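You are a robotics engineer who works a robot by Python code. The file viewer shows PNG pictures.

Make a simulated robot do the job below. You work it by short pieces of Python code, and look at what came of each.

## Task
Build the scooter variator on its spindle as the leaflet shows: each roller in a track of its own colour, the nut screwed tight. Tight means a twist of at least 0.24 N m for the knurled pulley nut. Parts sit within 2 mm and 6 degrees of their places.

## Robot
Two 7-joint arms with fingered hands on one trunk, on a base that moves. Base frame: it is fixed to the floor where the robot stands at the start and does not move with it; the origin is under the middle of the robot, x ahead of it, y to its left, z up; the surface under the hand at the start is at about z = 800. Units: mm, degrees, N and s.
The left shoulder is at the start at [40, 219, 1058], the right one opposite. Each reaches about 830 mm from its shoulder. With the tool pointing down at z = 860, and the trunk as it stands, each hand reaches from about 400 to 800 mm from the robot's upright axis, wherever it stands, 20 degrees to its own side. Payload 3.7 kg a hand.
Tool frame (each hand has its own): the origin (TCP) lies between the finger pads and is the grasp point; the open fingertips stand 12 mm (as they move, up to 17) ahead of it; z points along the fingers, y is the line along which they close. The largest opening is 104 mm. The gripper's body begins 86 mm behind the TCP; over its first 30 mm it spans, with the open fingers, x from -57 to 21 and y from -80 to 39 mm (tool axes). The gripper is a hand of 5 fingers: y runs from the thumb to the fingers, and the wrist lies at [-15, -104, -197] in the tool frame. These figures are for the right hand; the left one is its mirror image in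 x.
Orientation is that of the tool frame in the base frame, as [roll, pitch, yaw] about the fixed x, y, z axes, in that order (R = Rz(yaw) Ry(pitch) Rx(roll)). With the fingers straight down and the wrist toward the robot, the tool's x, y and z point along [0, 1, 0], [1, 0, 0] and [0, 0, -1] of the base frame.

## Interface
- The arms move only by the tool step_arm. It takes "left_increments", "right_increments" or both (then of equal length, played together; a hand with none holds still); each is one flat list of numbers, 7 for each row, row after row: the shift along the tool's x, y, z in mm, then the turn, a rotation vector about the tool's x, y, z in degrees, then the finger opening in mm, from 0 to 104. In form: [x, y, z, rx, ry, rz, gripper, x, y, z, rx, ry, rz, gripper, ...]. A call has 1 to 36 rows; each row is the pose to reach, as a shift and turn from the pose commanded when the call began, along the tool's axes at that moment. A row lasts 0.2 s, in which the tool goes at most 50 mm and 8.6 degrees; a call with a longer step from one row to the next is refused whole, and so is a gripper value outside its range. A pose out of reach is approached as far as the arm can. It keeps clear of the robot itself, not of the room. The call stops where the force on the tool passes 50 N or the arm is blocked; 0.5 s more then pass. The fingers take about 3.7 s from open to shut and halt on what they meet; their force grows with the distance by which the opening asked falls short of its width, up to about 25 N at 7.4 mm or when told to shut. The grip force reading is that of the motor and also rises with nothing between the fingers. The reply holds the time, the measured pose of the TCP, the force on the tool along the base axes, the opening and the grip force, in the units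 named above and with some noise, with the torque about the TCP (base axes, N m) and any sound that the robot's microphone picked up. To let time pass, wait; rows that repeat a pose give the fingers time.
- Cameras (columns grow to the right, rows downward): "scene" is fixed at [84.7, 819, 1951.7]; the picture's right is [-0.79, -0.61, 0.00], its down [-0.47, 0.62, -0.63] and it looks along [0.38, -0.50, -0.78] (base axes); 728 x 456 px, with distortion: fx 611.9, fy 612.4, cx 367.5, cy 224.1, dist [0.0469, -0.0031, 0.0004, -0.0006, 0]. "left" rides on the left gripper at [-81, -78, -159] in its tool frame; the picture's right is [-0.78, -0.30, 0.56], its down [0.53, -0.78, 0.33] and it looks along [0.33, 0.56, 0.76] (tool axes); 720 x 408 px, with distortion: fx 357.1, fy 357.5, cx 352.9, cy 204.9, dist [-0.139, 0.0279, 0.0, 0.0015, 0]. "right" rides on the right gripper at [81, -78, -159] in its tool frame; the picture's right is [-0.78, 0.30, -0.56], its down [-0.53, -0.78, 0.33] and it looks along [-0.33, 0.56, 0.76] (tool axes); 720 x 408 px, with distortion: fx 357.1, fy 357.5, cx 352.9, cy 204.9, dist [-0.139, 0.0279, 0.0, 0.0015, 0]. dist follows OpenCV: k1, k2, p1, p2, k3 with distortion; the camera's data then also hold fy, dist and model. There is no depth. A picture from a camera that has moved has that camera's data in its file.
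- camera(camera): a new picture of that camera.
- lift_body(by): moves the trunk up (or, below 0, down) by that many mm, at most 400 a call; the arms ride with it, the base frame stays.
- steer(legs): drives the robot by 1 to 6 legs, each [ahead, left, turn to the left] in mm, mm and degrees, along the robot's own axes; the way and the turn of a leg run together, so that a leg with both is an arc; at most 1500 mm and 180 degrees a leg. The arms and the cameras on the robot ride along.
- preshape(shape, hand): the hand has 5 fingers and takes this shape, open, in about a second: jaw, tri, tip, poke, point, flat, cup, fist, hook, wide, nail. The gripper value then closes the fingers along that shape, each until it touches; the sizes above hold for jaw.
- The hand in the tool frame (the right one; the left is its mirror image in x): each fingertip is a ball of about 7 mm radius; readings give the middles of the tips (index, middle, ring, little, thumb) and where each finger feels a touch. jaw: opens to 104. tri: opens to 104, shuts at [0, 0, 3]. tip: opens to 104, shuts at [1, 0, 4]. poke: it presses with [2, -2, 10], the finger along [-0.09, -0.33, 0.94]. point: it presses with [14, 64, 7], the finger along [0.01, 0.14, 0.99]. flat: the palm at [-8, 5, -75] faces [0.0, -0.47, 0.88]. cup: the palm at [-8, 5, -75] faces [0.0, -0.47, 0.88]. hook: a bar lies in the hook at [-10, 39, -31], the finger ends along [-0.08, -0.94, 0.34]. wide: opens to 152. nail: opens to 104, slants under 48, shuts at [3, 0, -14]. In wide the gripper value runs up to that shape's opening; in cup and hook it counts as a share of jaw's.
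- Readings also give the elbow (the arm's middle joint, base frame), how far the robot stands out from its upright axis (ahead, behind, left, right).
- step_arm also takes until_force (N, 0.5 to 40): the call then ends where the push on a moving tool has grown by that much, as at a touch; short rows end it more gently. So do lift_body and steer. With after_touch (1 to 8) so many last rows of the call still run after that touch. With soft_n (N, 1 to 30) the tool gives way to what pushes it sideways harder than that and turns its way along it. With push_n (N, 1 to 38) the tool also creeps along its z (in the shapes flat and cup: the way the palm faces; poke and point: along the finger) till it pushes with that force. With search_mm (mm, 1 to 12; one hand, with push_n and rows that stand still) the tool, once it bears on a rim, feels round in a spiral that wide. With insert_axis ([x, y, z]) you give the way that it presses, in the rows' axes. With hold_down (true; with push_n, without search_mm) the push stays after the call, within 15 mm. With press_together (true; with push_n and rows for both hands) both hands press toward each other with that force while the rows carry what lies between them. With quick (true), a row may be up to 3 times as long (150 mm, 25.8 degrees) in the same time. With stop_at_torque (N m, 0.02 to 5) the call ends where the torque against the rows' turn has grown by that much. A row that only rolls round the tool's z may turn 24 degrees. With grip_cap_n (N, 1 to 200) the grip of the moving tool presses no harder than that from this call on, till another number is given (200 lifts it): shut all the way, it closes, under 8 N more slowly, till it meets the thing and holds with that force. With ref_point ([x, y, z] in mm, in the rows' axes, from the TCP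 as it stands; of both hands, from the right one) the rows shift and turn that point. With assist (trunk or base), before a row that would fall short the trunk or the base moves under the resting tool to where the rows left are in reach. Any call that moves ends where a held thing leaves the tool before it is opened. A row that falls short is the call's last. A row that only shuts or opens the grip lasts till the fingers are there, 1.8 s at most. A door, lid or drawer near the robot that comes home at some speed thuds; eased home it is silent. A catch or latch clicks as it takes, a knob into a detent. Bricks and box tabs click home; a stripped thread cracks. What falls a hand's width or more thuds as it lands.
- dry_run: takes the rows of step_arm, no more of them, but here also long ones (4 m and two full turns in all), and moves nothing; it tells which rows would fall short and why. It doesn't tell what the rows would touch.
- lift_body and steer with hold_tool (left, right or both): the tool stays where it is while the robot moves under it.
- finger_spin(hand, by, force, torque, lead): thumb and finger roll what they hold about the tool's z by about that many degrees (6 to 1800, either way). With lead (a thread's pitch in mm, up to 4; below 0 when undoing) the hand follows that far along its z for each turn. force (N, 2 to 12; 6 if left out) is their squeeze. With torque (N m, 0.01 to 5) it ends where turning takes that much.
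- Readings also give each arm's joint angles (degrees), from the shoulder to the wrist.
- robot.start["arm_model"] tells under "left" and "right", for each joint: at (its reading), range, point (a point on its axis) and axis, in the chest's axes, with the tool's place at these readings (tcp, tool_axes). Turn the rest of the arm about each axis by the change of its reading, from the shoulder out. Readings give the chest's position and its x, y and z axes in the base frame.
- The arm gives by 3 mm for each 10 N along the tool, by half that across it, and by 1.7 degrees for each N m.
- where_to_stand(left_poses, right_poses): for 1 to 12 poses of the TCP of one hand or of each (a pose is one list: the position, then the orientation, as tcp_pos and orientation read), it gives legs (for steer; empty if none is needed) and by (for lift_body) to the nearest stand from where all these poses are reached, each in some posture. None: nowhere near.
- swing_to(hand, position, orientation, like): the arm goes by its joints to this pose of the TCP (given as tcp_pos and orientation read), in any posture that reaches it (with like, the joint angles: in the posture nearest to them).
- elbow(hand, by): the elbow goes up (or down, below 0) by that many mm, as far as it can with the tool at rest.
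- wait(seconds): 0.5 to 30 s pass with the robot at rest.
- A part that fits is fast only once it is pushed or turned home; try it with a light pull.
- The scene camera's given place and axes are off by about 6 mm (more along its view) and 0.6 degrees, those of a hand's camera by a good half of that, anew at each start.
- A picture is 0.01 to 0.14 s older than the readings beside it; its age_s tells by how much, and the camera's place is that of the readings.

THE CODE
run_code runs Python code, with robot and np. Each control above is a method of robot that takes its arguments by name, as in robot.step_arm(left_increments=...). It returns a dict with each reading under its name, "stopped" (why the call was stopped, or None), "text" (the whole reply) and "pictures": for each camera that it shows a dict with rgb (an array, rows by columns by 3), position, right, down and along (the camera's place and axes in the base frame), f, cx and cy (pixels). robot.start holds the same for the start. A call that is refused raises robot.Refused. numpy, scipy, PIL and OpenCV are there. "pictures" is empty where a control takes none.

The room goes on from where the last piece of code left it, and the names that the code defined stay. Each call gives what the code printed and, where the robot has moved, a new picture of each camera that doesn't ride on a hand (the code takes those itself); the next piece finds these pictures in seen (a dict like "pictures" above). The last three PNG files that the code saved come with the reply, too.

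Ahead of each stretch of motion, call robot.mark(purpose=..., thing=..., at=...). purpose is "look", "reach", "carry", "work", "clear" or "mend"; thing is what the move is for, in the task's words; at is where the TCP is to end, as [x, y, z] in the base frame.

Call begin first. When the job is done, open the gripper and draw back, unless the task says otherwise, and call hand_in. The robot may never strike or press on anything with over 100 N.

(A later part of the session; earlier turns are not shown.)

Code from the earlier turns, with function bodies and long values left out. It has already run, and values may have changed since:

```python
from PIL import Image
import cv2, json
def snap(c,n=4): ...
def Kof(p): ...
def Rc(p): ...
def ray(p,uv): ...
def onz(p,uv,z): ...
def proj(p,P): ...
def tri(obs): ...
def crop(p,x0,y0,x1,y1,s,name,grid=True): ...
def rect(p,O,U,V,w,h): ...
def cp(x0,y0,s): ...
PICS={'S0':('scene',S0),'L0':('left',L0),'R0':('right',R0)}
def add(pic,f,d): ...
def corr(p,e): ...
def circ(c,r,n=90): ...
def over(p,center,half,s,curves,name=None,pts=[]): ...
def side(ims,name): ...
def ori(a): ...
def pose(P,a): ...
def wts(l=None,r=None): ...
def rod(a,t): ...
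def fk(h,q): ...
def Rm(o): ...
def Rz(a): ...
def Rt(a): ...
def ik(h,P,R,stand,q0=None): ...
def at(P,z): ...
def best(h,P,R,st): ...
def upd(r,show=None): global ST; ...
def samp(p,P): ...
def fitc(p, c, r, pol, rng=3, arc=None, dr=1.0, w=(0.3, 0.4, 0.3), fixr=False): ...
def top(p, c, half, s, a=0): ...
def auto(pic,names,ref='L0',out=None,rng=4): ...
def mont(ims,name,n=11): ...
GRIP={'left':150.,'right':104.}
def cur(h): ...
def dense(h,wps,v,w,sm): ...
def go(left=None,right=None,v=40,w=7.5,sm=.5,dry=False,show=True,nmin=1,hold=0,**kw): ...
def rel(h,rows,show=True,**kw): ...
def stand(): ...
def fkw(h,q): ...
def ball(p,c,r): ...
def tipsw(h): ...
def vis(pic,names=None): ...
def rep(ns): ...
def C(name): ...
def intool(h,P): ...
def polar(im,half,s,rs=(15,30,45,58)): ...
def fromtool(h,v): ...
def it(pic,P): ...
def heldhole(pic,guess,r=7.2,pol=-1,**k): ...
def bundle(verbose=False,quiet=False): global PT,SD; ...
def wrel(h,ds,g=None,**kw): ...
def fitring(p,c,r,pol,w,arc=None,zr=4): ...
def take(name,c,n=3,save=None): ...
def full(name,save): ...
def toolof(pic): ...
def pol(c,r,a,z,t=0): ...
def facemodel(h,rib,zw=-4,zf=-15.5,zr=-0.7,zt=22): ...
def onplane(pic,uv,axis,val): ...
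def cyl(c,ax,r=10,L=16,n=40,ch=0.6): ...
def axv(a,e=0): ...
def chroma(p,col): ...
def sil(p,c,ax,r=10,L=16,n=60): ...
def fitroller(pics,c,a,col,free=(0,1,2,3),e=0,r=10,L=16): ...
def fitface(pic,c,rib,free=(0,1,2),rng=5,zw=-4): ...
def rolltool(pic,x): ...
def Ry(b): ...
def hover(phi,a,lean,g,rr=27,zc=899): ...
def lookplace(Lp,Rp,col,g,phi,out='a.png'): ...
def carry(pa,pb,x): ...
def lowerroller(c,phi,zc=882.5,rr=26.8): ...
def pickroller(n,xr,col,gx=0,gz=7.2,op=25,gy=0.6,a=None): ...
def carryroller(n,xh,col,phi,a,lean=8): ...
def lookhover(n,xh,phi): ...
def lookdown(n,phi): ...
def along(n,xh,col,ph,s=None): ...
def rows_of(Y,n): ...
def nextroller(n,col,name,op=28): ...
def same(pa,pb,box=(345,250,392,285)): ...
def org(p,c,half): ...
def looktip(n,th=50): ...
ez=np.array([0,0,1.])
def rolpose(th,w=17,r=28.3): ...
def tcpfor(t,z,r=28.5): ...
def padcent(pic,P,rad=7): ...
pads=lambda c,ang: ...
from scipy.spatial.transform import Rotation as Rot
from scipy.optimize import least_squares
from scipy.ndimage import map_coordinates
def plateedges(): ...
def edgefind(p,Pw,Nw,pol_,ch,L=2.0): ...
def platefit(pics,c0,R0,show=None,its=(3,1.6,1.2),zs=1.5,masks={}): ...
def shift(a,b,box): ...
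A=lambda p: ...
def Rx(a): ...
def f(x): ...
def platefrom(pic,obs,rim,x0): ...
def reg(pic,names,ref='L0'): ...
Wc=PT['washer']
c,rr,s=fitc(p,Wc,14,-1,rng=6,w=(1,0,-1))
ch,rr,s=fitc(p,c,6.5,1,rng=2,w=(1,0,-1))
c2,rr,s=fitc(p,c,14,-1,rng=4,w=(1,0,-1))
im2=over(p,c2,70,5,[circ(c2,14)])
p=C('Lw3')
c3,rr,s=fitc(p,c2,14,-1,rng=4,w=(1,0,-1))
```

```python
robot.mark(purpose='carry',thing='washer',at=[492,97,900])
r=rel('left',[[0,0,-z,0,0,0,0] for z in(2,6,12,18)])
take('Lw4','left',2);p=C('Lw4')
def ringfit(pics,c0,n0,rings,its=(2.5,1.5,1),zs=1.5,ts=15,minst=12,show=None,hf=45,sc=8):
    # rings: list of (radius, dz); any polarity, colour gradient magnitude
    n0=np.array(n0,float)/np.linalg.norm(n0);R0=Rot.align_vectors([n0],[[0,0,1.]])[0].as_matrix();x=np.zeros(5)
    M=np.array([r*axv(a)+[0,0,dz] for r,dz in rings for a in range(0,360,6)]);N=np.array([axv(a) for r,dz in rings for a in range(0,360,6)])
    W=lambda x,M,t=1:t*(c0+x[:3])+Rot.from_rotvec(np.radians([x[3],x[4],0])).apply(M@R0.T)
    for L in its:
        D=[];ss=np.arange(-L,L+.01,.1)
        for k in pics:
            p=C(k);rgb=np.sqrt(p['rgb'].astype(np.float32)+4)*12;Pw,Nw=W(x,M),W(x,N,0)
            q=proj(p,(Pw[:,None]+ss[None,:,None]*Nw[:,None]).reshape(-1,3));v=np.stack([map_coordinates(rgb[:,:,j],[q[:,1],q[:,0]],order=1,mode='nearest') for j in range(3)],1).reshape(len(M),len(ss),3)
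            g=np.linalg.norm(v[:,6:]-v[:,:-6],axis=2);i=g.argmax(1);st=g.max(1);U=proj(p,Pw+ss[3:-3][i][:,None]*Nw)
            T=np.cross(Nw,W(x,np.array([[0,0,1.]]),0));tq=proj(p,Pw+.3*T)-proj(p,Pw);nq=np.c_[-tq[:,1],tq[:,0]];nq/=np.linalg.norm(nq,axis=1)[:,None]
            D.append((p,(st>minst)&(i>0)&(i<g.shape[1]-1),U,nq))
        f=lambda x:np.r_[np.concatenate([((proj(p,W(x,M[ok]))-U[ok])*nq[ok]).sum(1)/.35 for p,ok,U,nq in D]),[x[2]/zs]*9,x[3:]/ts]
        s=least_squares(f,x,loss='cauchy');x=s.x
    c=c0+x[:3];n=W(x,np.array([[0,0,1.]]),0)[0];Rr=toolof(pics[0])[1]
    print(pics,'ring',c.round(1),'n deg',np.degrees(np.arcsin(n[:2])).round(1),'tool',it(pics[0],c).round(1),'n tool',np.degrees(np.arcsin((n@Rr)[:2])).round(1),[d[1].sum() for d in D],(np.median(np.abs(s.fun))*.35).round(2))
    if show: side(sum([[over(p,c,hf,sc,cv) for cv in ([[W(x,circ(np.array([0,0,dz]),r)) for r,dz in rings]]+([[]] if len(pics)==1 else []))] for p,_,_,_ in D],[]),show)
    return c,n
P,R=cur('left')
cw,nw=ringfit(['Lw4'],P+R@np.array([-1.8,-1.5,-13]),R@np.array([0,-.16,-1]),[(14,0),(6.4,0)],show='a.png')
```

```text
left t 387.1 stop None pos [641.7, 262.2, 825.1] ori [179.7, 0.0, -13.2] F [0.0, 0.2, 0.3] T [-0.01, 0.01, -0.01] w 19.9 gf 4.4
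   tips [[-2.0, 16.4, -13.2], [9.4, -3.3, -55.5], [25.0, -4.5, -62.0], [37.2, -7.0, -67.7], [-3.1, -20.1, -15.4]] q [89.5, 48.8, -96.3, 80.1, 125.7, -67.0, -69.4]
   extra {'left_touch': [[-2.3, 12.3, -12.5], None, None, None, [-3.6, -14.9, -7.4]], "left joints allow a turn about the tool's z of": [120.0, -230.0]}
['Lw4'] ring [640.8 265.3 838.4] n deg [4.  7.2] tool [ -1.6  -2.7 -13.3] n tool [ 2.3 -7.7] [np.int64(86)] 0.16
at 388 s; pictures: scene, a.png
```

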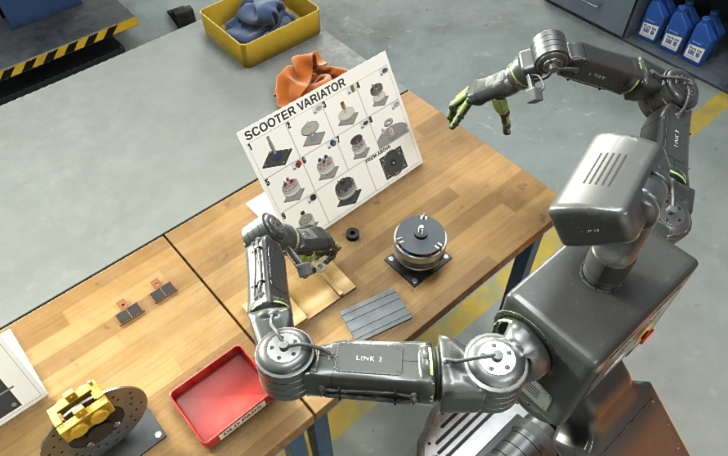

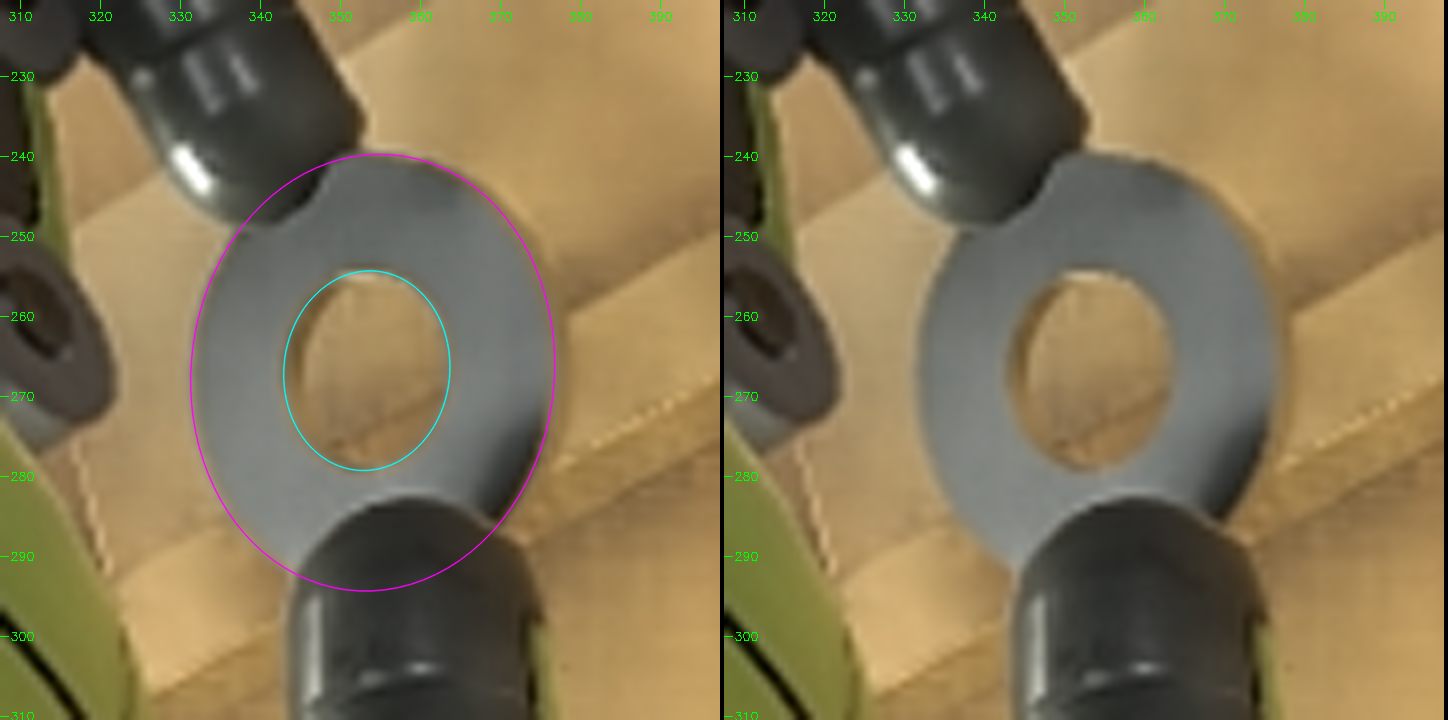

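```python
P,R=cur('left');wt=it('Lw4',cw);nt=nw@R
RW=Rt(-72)@Rot.align_vectors([[0,0,-1.]],[nt])[0].as_matrix();print(RW@nt)
Ph=np.array([489.8,97.9,935.])-RW@wt
r=go(left=[(np.array([625,250,880.]),-100,0),(np.array([545,160,932.]),Rt(-82)@Rx(5),0),(Ph+[4,4,6],RW,0),(Ph,RW,0)],v=32)
take('Lw5','left',2);take('Rw5','right',2)
ims=reg('Lw5','b2 b4')+reg('Rw5','b3 b4 nut','R12');side(ims,'b.png')
P,R=cur('left')
cw,nw=ringfit(['Lw5'],P+R@wt,R@nt,[(14,0),(6.4,0)],zs=.5)
cw,nw=ringfit(['Lw5','Rw5'],cw,nw,[(14,0),(6.4,0)],zs=5,show='a.png')
```

```text
[-0.  0.  1.]
left t 392.2 stop None pos [493.3, 98.0, 922.0] ori [-172.4, -2.1, 18.1] F [-0.2, -0.2, 0.2] T [0.0, -0.02, 0.01] w 19.8 gf 4.0
   tips [[-3.1, 15.6, -13.6], [9.4, -3.3, -55.5], [25.0, -4.5, -62.0], [37.2, -7.0, -67.7], [-0.8, -19.8, -14.3]] q [118.1, 30.8, -107.5, 116.7, 95.9, -51.3, 25.9]
   extra {'left_touch': [[-1.5, 12.1, -13.4], None, None, None, [-4.5, -15.3, -7.3]], "left joints allow a turn about the tool's z of": [180.0, -170.0]}
Lw5 reg [-0.56  -0.048  0.057  0.018 -0.025  0.044] [0.2 0.  0.1 0. ]
Rw5 reg [-0.179  0.295  0.016 -0.064 -0.007  0.017] [0.1 0.  0.  0.1 0.1 0.1]
['Lw5'] ring [490.6  96.7 935.5] n deg [-1.2  3.9] tool [ -2.5  -1.5 -13.5] n tool [  2.1 -11.7] [np.int64(83)] 0.17
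['Lw5', 'Rw5'] ring [490.8  96.7 935.1] n deg [-1.4  4.1] tool [ -2.3  -1.3 -13.2] n tool [  2.  -11.9] [np.int64(84), np.int64(36)] 0.19
at 393 s; pictures: scene, b.png, a.png
```

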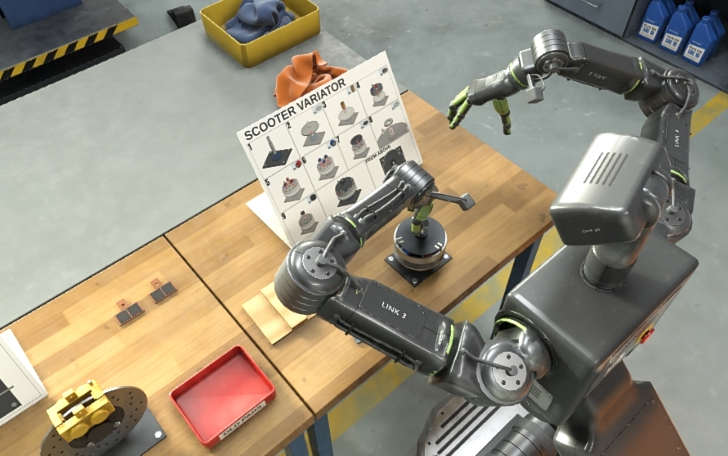

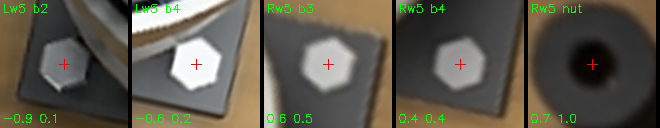

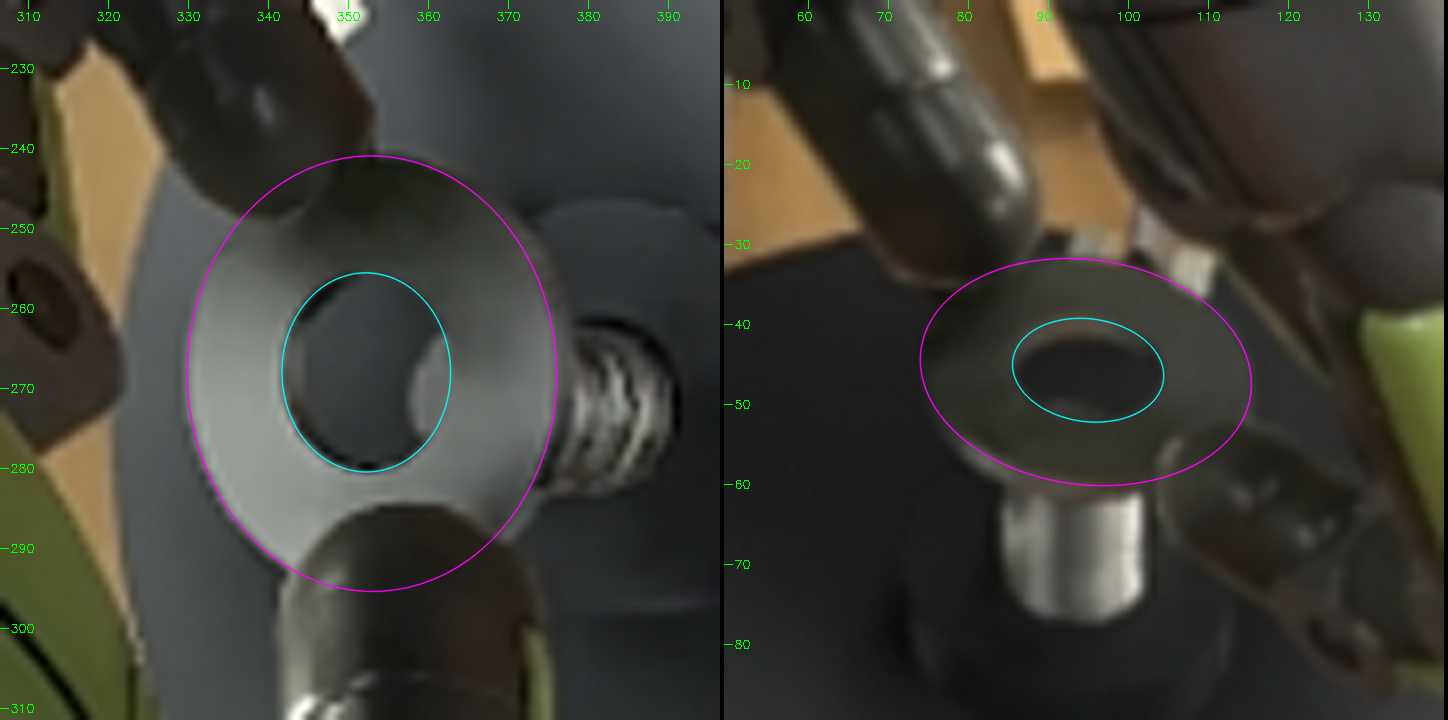

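```python
S0=np.array([489.9,97.9,0])
side([over(C(k),at(S0,918),26,14,[circ(at(S0,923.3),5.1),circ(at(S0,907.3),6),circ(at(S0,915),6)]) for k in('Lw5','Rw5')],'a.png')
```

```text
at 393 s; pictures: a.png
```

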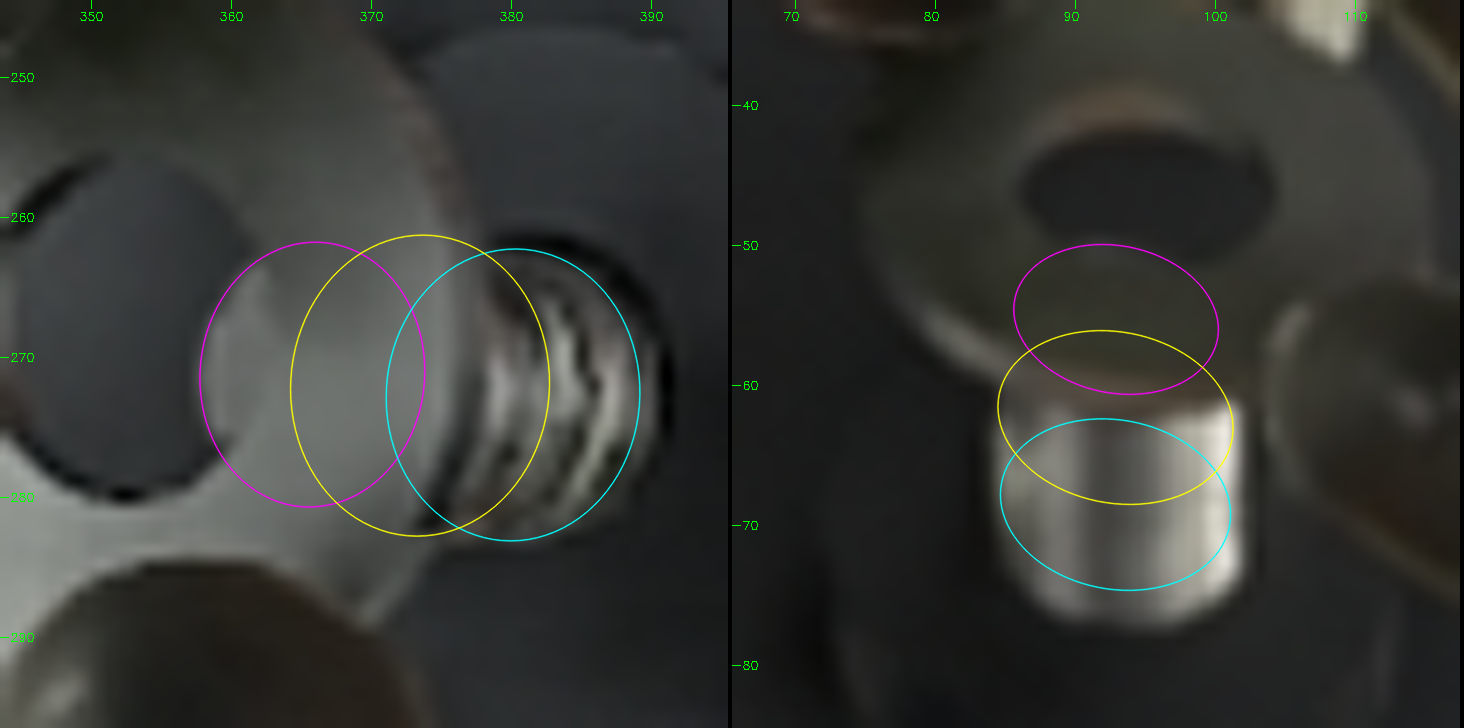

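```python
d=np.array([-.8,1.25,0])
r=wrel('left',[d*.7-2.5*ez,d-6*ez,d-9*ez,d-11*ez,d-13*ez,d-15.5*ez,d-18*ez,d-20*ez,d-21.5*ez],until_force=2)
take('Lw6','left',1);take('Rw6','right',1)
side([over(C(k),at(S0,915),45,8,[]) for k in('Lw6','Rw6')],'a.png')
```

```text
left t 396.4 stop stopped in row 5 (left hand): the force on the tool changed by as much as was asked; the commanded pose now lies on the row's line, as far along as the tool got pos [491.9, 98.7, 912.2] ori [-172.3, -2.2, 18.0] F [0.2, 0.8, 0.0] T [-0.03, 0.0, 0.01] w 20.7 gf 3.6
   tips [[-3.9, 17.4, -13.6], [9.4, -3.3, -55.5], [25.0, -4.5, -62.0], [37.2, -7.0, -67.7], [-3.3, -19.8, -14.1]] q [117.0, 30.9, -108.1, 117.1, 94.1, -50.5, 26.6]
   extra {'left_touch': [[-2.3, 12.3, -13.2], None, None, None, [-4.0, -15.4, -7.6]], "left joints allow a turn about the tool's z of": [180.0, -170.0], 'stopped in row 5 (left hand)': "the force on the tool changed by as much as was asked; the commanded pose now lies on the row's line, as far along as the tool got"}
at 397 s; pictures: scene, a.png
```

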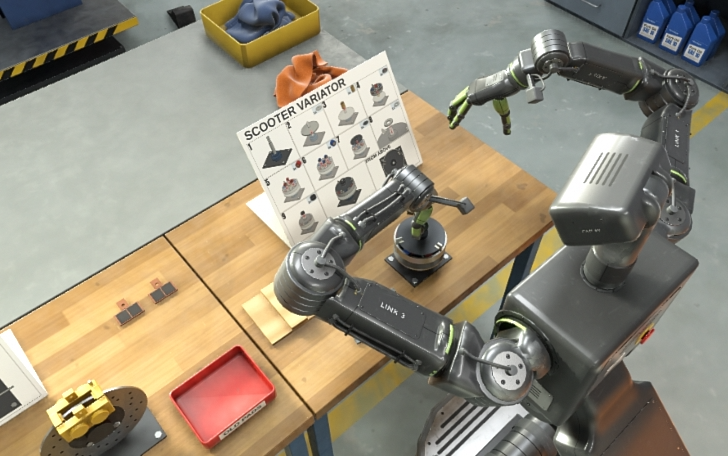

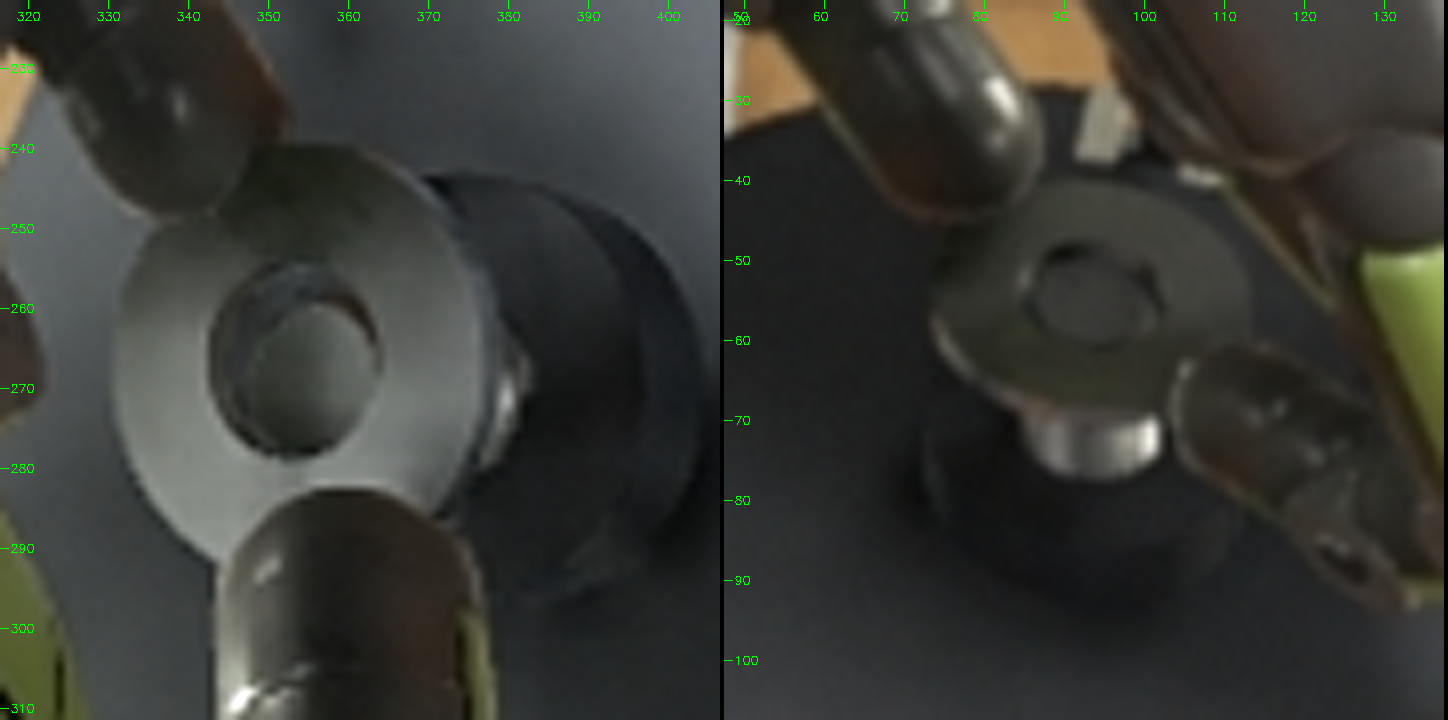

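```python
ims=reg('Lw6','b2 b4')+reg('Rw6','b3 b4 nut','R12')
cw,nw=ringfit(['Lw6','Rw6'],np.array([490,97.6,925]),nw,[(14,0),(6.4,0)],zs=5)
s1,_,_=fitc(C('Lw6'),np.array([490,97.9,923.3]),5.1,1,rng=1,arc=np.arange(-100,60,6),fixr=True);print(s1)
S0=np.array([490,97.9,0])
side([over(C(k),at(S0,922),30,12,[circ(at(S0,923.3),5.1),circ(cw,6.4),circ(cw,14)]) for k in('Lw6','Rw6')],'a.png')
```

```text
Lw6 reg [-0.49  -0.777  0.794  0.068 -0.035  0.025] [0.1 0.1 0.1 0.1]
Rw6 reg [-0.107  0.319 -0.043 -0.065 -0.003  0.016] [0.  0.  0.1 0.  0.1 0.1]
['Lw6', 'Rw6'] ring [489.7  97.  925.6] n deg [-1.9  3. ] tool [ -2.1  -0.9 -13.5] n tool [  1.3 -11.1] [np.int64(94), np.int64(39)] 0.19
[487.22022417  97.8080076  923.3       ]
at 397 s; pictures: a.png
```

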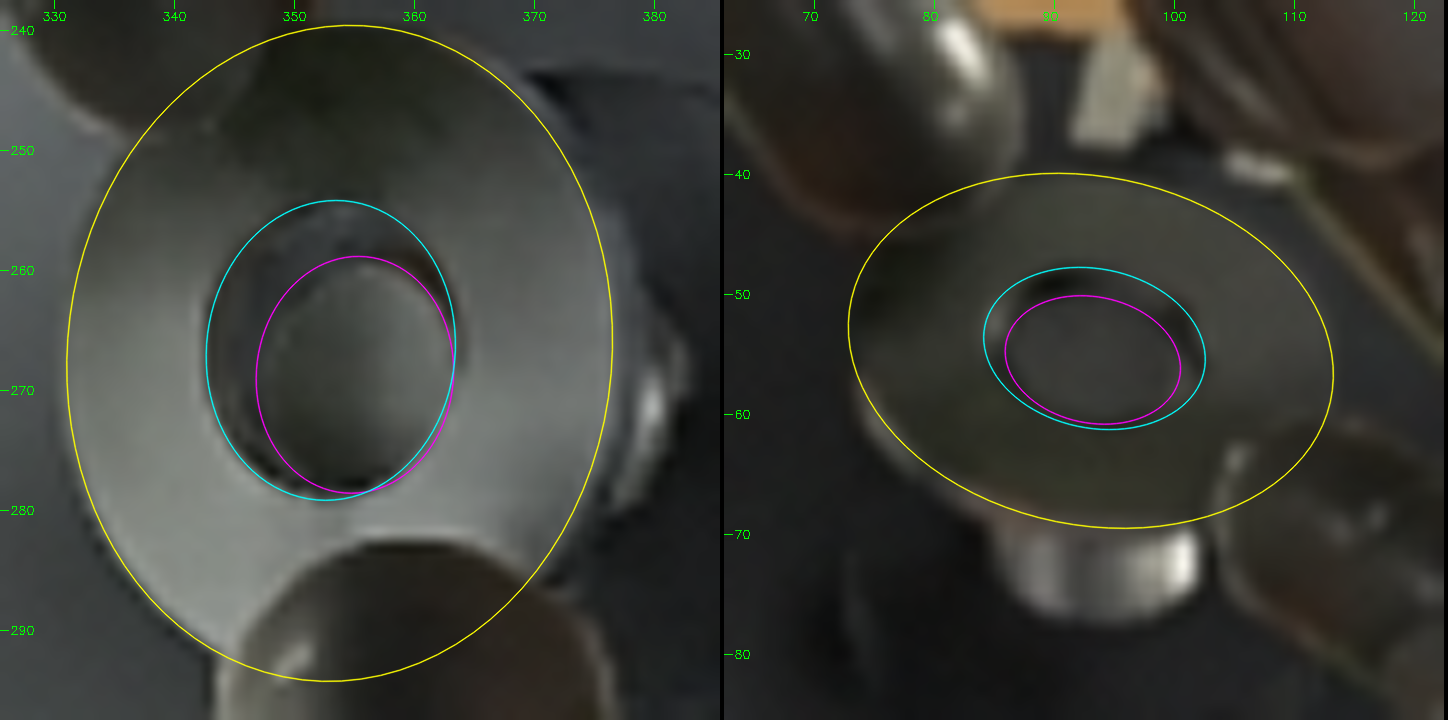

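```python
d=np.array([.2,1.2,0])
r=wrel('left',[d+.2*ez,d-1*ez,d-2.5*ez,d-4.5*ez,d-7*ez,d-9.5*ez,d-11.5*ez],until_force=2.5)
take('Lw7','left',1);take('Rw7','right',1)
side([over(C(k),at(S0,915),45,8,[]) for k in('Lw7','Rw7')],'a.png')
```

```text
left t 401.4 stop None pos [492.4, 100.6, 900.6] ori [-172.3, -2.2, 18.0] F [0.5, 0.0, 0.1] T [0.0, 0.04, -0.01] w 20.9 gf 3.9
   tips [[-3.9, 17.4, -13.6], [9.4, -3.3, -55.5], [25.0, -4.5, -62.0], [37.2, -7.0, -67.7], [-1.6, -20.2, -14.9]] q [115.8, 31.1, -109.0, 117.9, 91.7, -49.6, 27.8]
   extra {'left_touch': [[-1.6, 12.0, -13.5], None, None, None, [-4.1, -15.2, -8.1]], "left joints allow a turn about the tool's z of": [180.0, -170.0]}
at 402 s; pictures: scene, a.png
```

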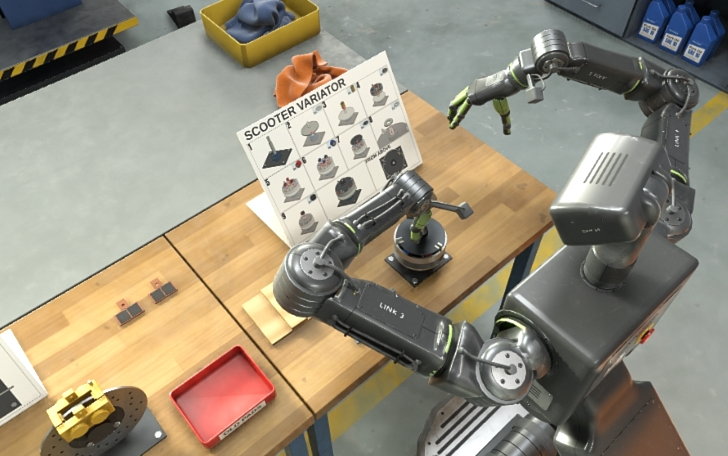

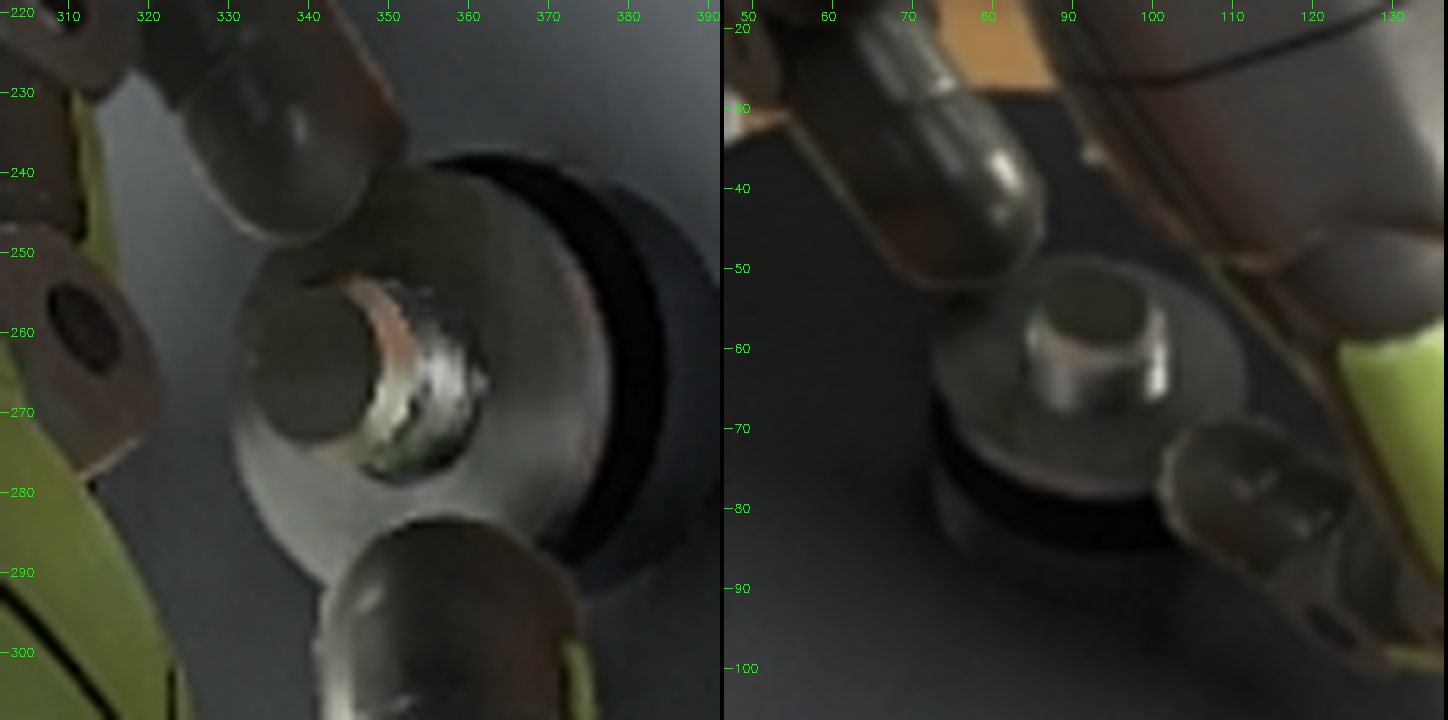

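```python
robot.mark(purpose='clear',thing='washer',at=[492,100,900])
r=wrel('left',[-1*ez,-1*ez],g=42)
take('Lw8','left',1);take('Rw8','right',1)
side([over(C(k),at(S0,915),45,8,[circ(at(S0,908),14)]) for k in('Lw8','Rw8')],'a.png')
# leaflet plane from the scene picture
ps=C('S9');A_=np.array([731,249,801.]);B_=np.array([648.5,-159.4,801.])
for nm,u,base in(('TL',(237,131),A_),('TR',(386,51),B_)):
    nrm=axv(-11.5);s=least_squares(lambda x:proj(ps,base+x[0]*nrm+x[1]*ez)[0]-u,[80,270]);print(nm,s.x.round(0),np.degrees(np.arctan2(*s.x)).round(1))
side([crop(C('Lp6'),60,140,200,260,5,None),crop(C('Lq7'),90,140,220,260,5,None)],'b.png')
print([k for k in PICS][:40])
```

```text
left t 402.9 stop None pos [492.9, 100.6, 900.4] ori [-172.3, -2.2, 18.0] F [-0.1, 0.8, 0.3] T [0.03, -0.02, 0.01] w 41.5 gf 0.1
   tips [[-1.3, 27.9, -14.3], [9.0, -4.3, -50.8], [25.0, -3.9, -59.9], [37.5, -7.0, -65.3], [-0.7, -29.5, -13.7]] q [115.7, 31.2, -109.1, 118.1, 91.5, -49.5, 27.9]
   extra {"left joints allow a turn about the tool's z of": [180.0, -170.0]}
TL [150. 272.] 28.8
TR [144. 270.] 28.0
['S0', 'L0', 'R0', 'L1', 'R1', 'S1', 'L2', 'L3', 'R2', 'S2', 'L3b', 'L4', 'R3', 'L5', 'R4', 'L6', 'R5', 'L7', 'L8', 'R6', 'L9', 'R7', 'L10', 'R8', 'L11', 'R9', 'S3', 'L12', 'L13', 'R10', 'L14', 'R11', 'L15', 'R12', 'S4', 'L16', 'R13', 'L17', 'R14', 'L18']
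at 403 s; pictures: scene, a.png, b.png
```

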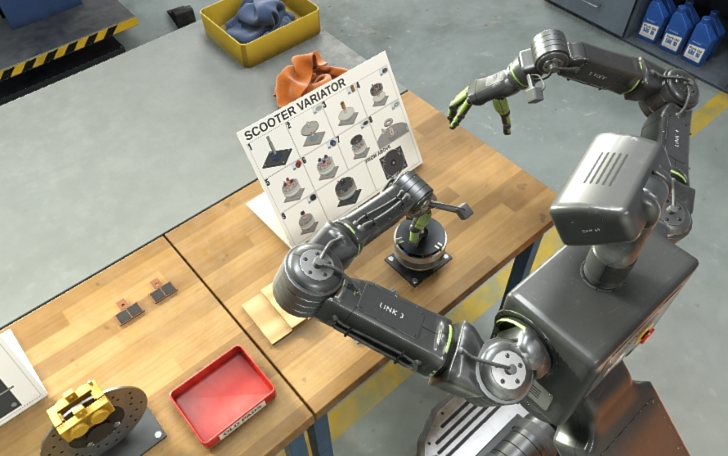

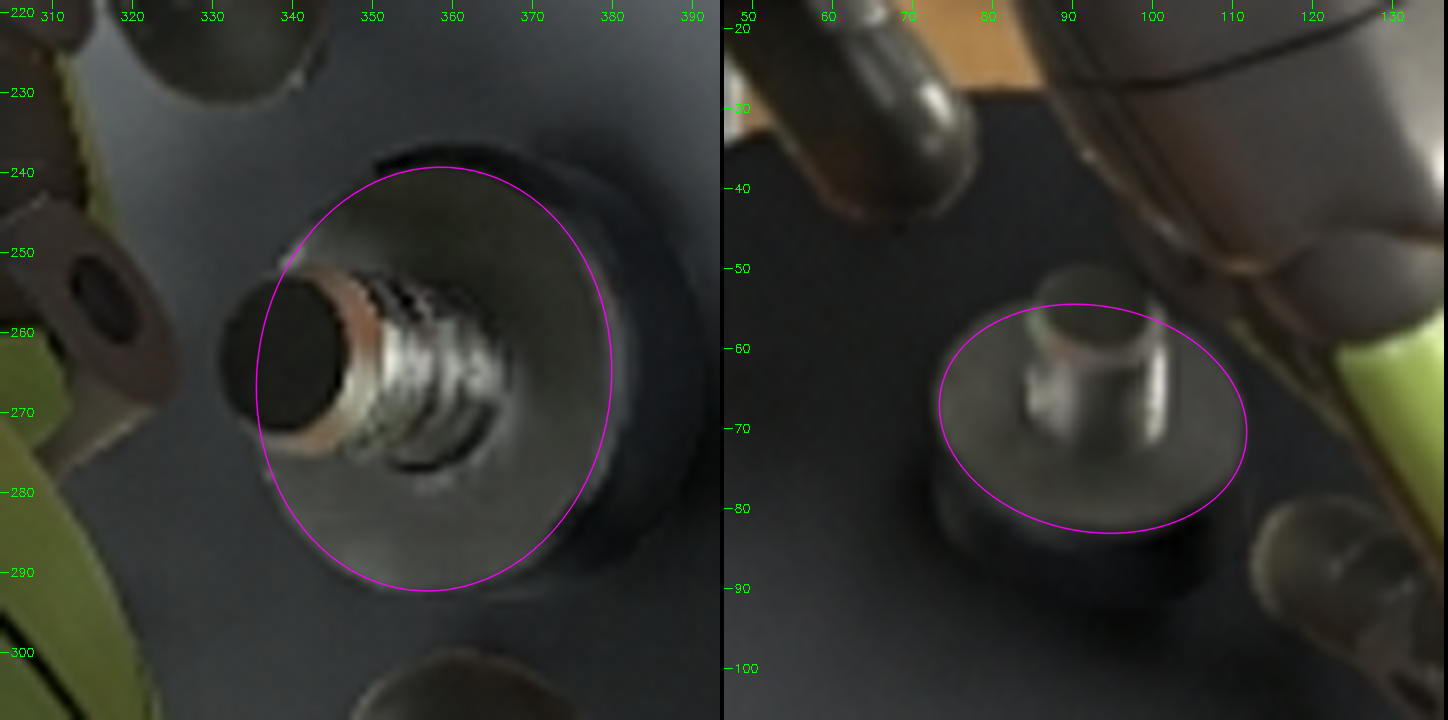

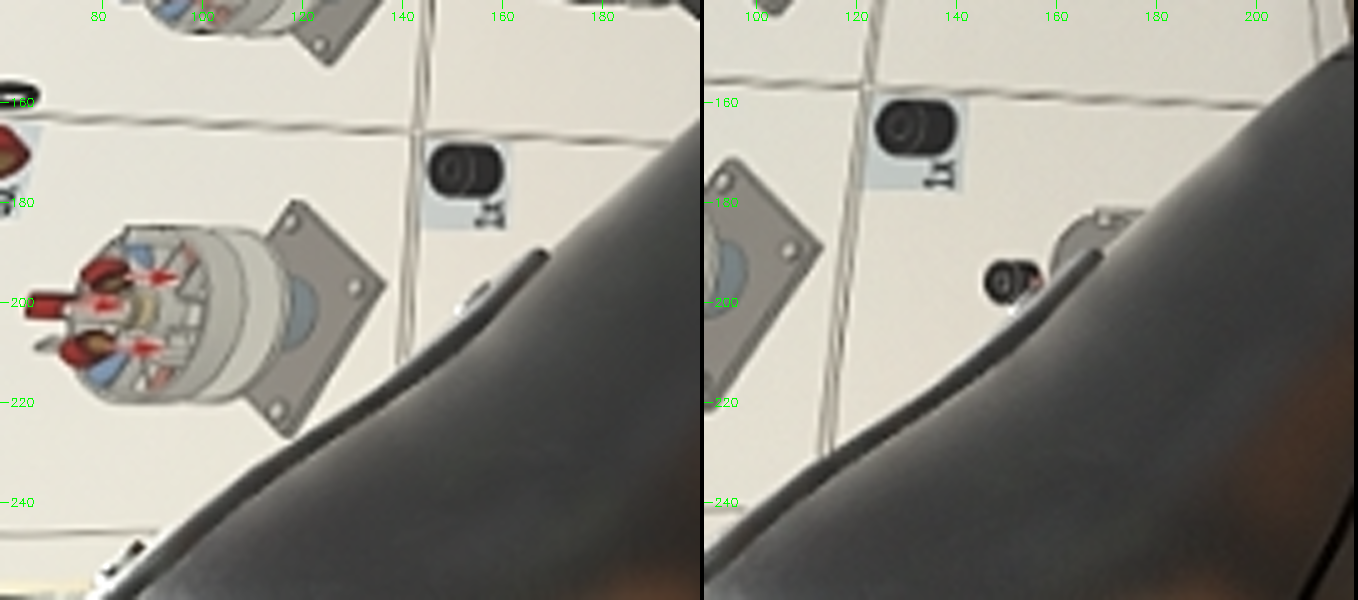

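```python
ul=axv(-11.5)*np.sin(np.radians(28.4))+ez*np.cos(np.radians(28.4));rl=(B_-A_)/np.linalg.norm(B_-A_)
def leaf(k,s0,s1,t0,t1,sc=4):
    p=C(k);S,T=np.meshgrid(np.arange(s0,s1,1/sc),np.arange(t1,t0,-1/sc));q=proj(p,A_+S.reshape(-1,1)*rl+T.reshape(-1,1)*ul).astype(np.float32)
    return cv2.remap(p['rgb'],q[:,0].reshape(S.shape),q[:,1].reshape(S.shape),cv2.INTER_CUBIC)
side([leaf(k,0,130,0,110) for k in('L1','L24','Lw5')],'a.png')
side([leaf(k,110,270,0,110,4) for k in('Lm5','Lw1')],'b.png')
side([over(C(k),PT['nut'],22,10,[circ(PT['nut'],15),circ(at(PT['nut'],802),15),circ(PT['nut'],5.5)]) for k in('Lq7','Rw8')],'c.png')
N0=PT['nut']
go(left=[(at(cur('left')[0],935),None,42),(np.array([570,115,925.]),-52,42),(at(N0,870),-30,42),(at(N0,812),-30,42),(at(S0,930),-30,42)],dry=True);
```

```text
15 rows: every row is in reach
left fingertips at the last pose, as now bent (base frame): [[514.0, 82.0, 943.0], [491.0, 108.0, 976.0], [496.0, 123.0, 984.0], [501.0, 133.0, 991.0], [464.0, 111.0, 944.0]]
at 405 s; pictures: scene, a.png, b.png, c.png
```

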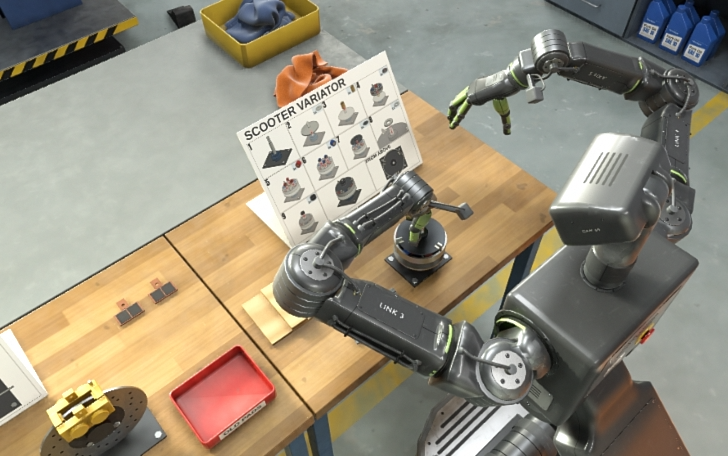

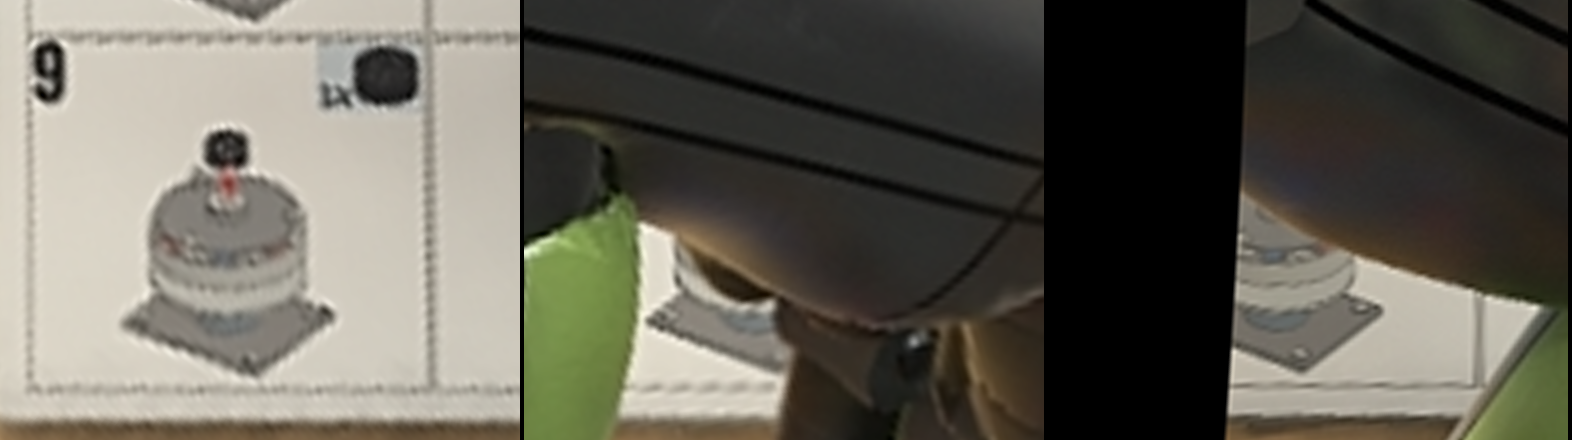

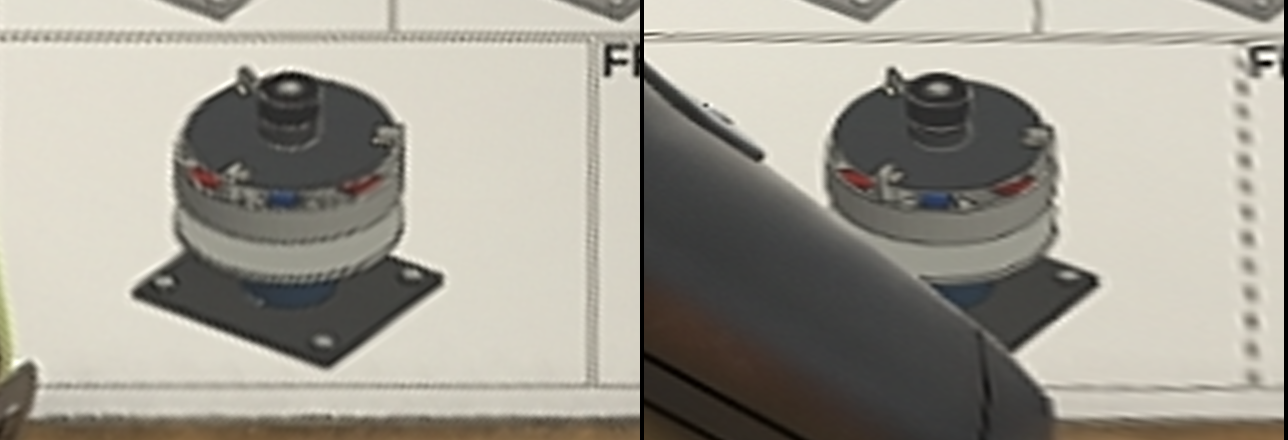

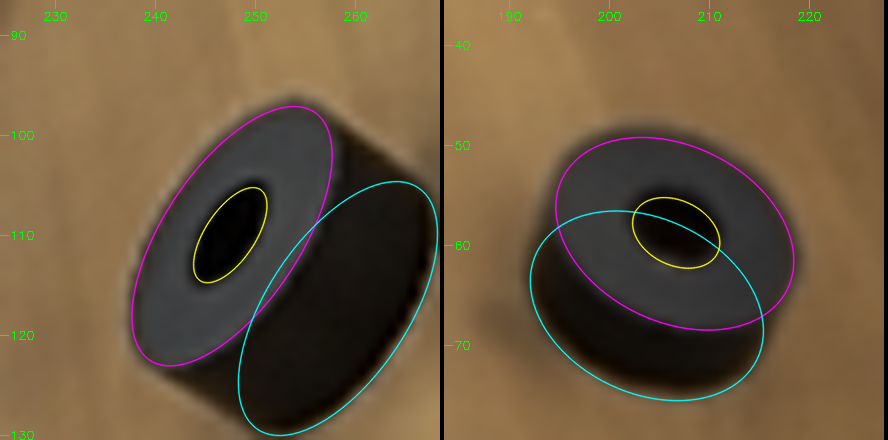

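```python
robot.mark(purpose='reach',thing='knurled pulley nut',at=list(at(N0,814).round(1)))
go(left=[(at(cur('left')[0],938),None,42),(np.array([570,115,925.]),-52,70),(at(N0,890),-33,95),(at(N0,864),-30,104)],v=34,show=False)
r=upd(robot.preshape(shape='tip',hand='left'),None);GRIP['left']=104
take('Lk1','left',2);p=C('Lk1')
c,rr,s=fitc(p,N0,5.8,-1,rng=4);print(c.round(1),rr,s,it('Lk1',c).round(1))
go(left=[(at(c,827),-30,44)],nmin=10)
take('Lk2','left',2);p=C('Lk2')
c,rr,s=fitc(p,N0,5.8,-1,rng=4);print(c.round(1),rr,s,it('Lk2',c).round(1))
over(p,c,80,6,[circ(c,15.7),circ(c,rr)]+[ball(p,t,6) for t in tipsw('left')[[0,4]]],'a.png');
```

```text
[651.2 135.  816.4] 6.223422090018073 0.33593799208652686 [ 0.2  0.2 46.9]
left t 411.7 stop None pos [650.4, 135.3, 827.7] ori [-180.0, -0.2, 59.7] F [0.3, 0.0, 0.2] T [0.02, 0.0, 0.0] w 41.0 gf 0.1
   tips [[0.1, 26.6, 3.9], [9.7, -4.2, -47.9], [24.2, -7.1, -55.2], [35.8, -8.2, -61.6], [-0.1, -29.3, 2.9]] q [106.0, 31.6, -118.0, 101.6, 63.8, -47.5, 66.4]
   extra {"left joints allow a turn about the tool's z of": [130.0, -150.0]}
[650.1 135.1 816.4] 6.098861295434996 0.3300235816128989 [-0.3 -0.2 11.3]
a.png crop 292 194 6
at 412 s; pictures: scene, a.png
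```

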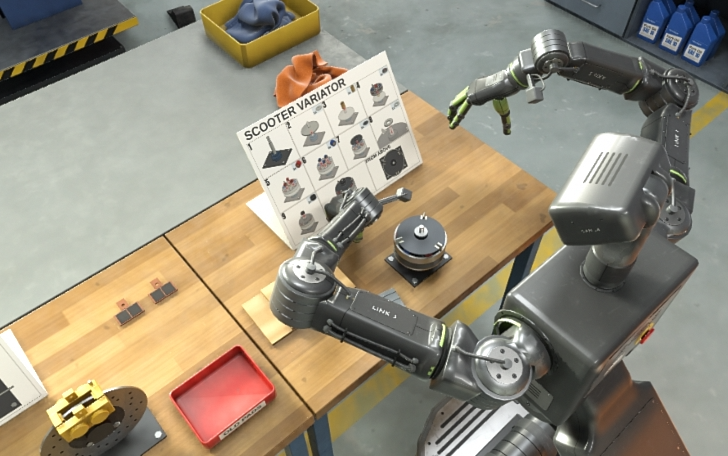

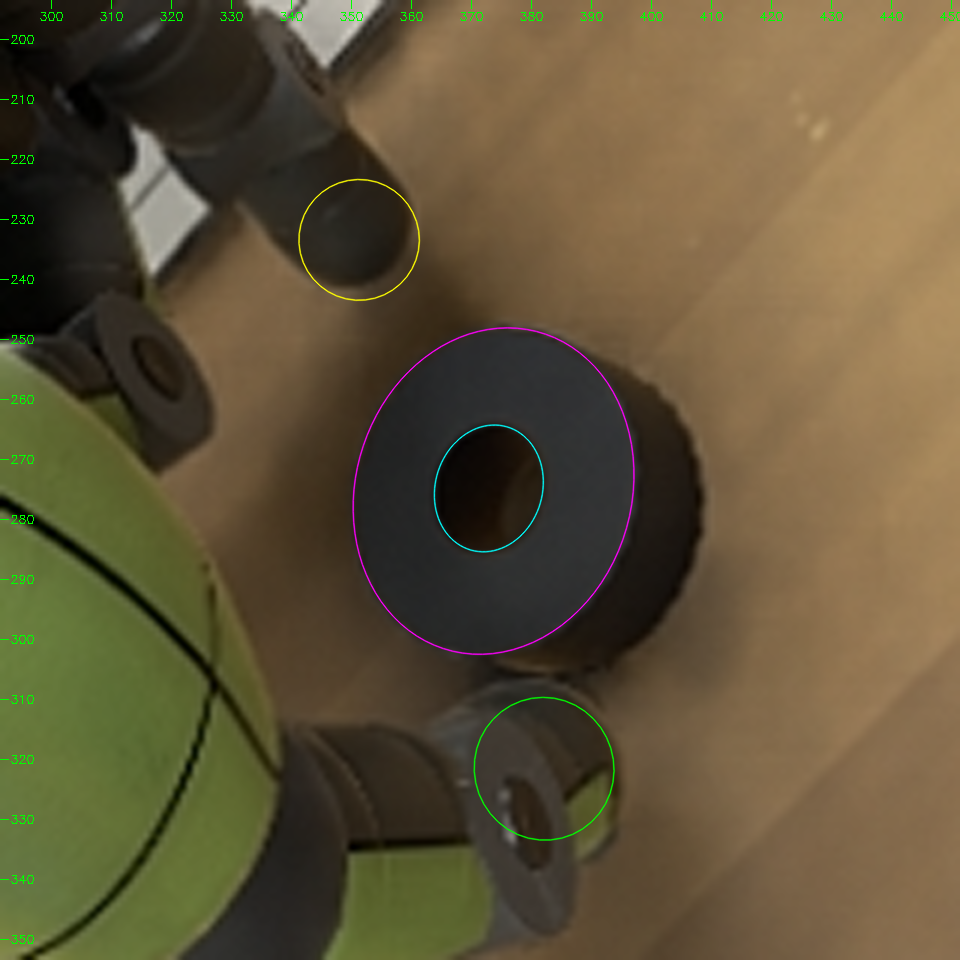

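```python
r=rel('left',[[-.5,0,z,0,0,0,44] for z in(4,8,11,13,14.2,15.4,16.6)],until_force=2)
r=rel('left',[[0,0,0,0,0,0,0]]*4,grip_cap_n=10)
take('Lk3','left',1);p=C('Lk3')
c3,n3=ringfit(['Lk3'],c,ez,[(15.7,0),(6.1,0)],zs=.3,minst=6,show='a.png',its=(3,2,1.2))
```

```text
left t 416.5 stop stopped in row 7 (left hand): the force on the tool changed by as much as was asked; the commanded pose now lies on the row's line, as far along as the tool got pos [651.9, 133.9, 812.2] ori [-180.0, -0.2, 59.7] F [0.1, -0.1, 0.8] T [-0.02, -0.02, 0.02] w 43.6 gf 0.0
   tips [[-0.1, 29.4, 4.3], [9.7, -4.1, -46.9], [25.3, -7.9, -54.4], [35.8, -8.2, -61.6], [0.1, -30.1, 3.0]] q [104.0, 31.3, -118.1, 101.2, 61.2, -46.9, 67.8]
   extra {'left_touch': [[-2.9, 30.7, 12.6], None, None, None, None], "left joints allow a turn about the tool's z of": [20.0, -150.0], 'stopped in row 7 (left hand)': "the force on the tool changed by as much as was asked; the commanded pose now lies on the row's line, as far along as the tool got"}
left t 418.7 stop None pos [651.9, 133.7, 812.0] ori [-180.0, -0.2, 59.7] F [-0.2, -0.1, -0.3] T [-0.03, 0.0, 0.01] w 27.5 gf 9.8
   tips [[0.2, 21.5, 3.6], [8.4, -3.6, -56.9], [24.4, -6.4, -63.7], [36.1, -6.5, -68.8], [-0.4, -20.1, 2.4]] q [104.0, 31.2, -118.1, 101.1, 61.2, -46.9, 67.8]
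   extra {'left_mean force': [-0.09, -0.13, 0.22], 'left_touch': [[0.0, 15.9, 3.7], None, None, None, [-0.9, -15.2, 2.9]], 'right_mean force': [-0.18, -0.07, -0.14], "left joints allow a turn about the tool's z of": [20.0, -150.0]}
['Lk3'] ring [651.7 133.5 816.4] n deg [-0.5 -2. ] tool [-0.3 -0.1 -4.4] n tool [-1.8  0.5] [np.int64(113)] 0.18
at 419 s; pictures: scene, a.png
```

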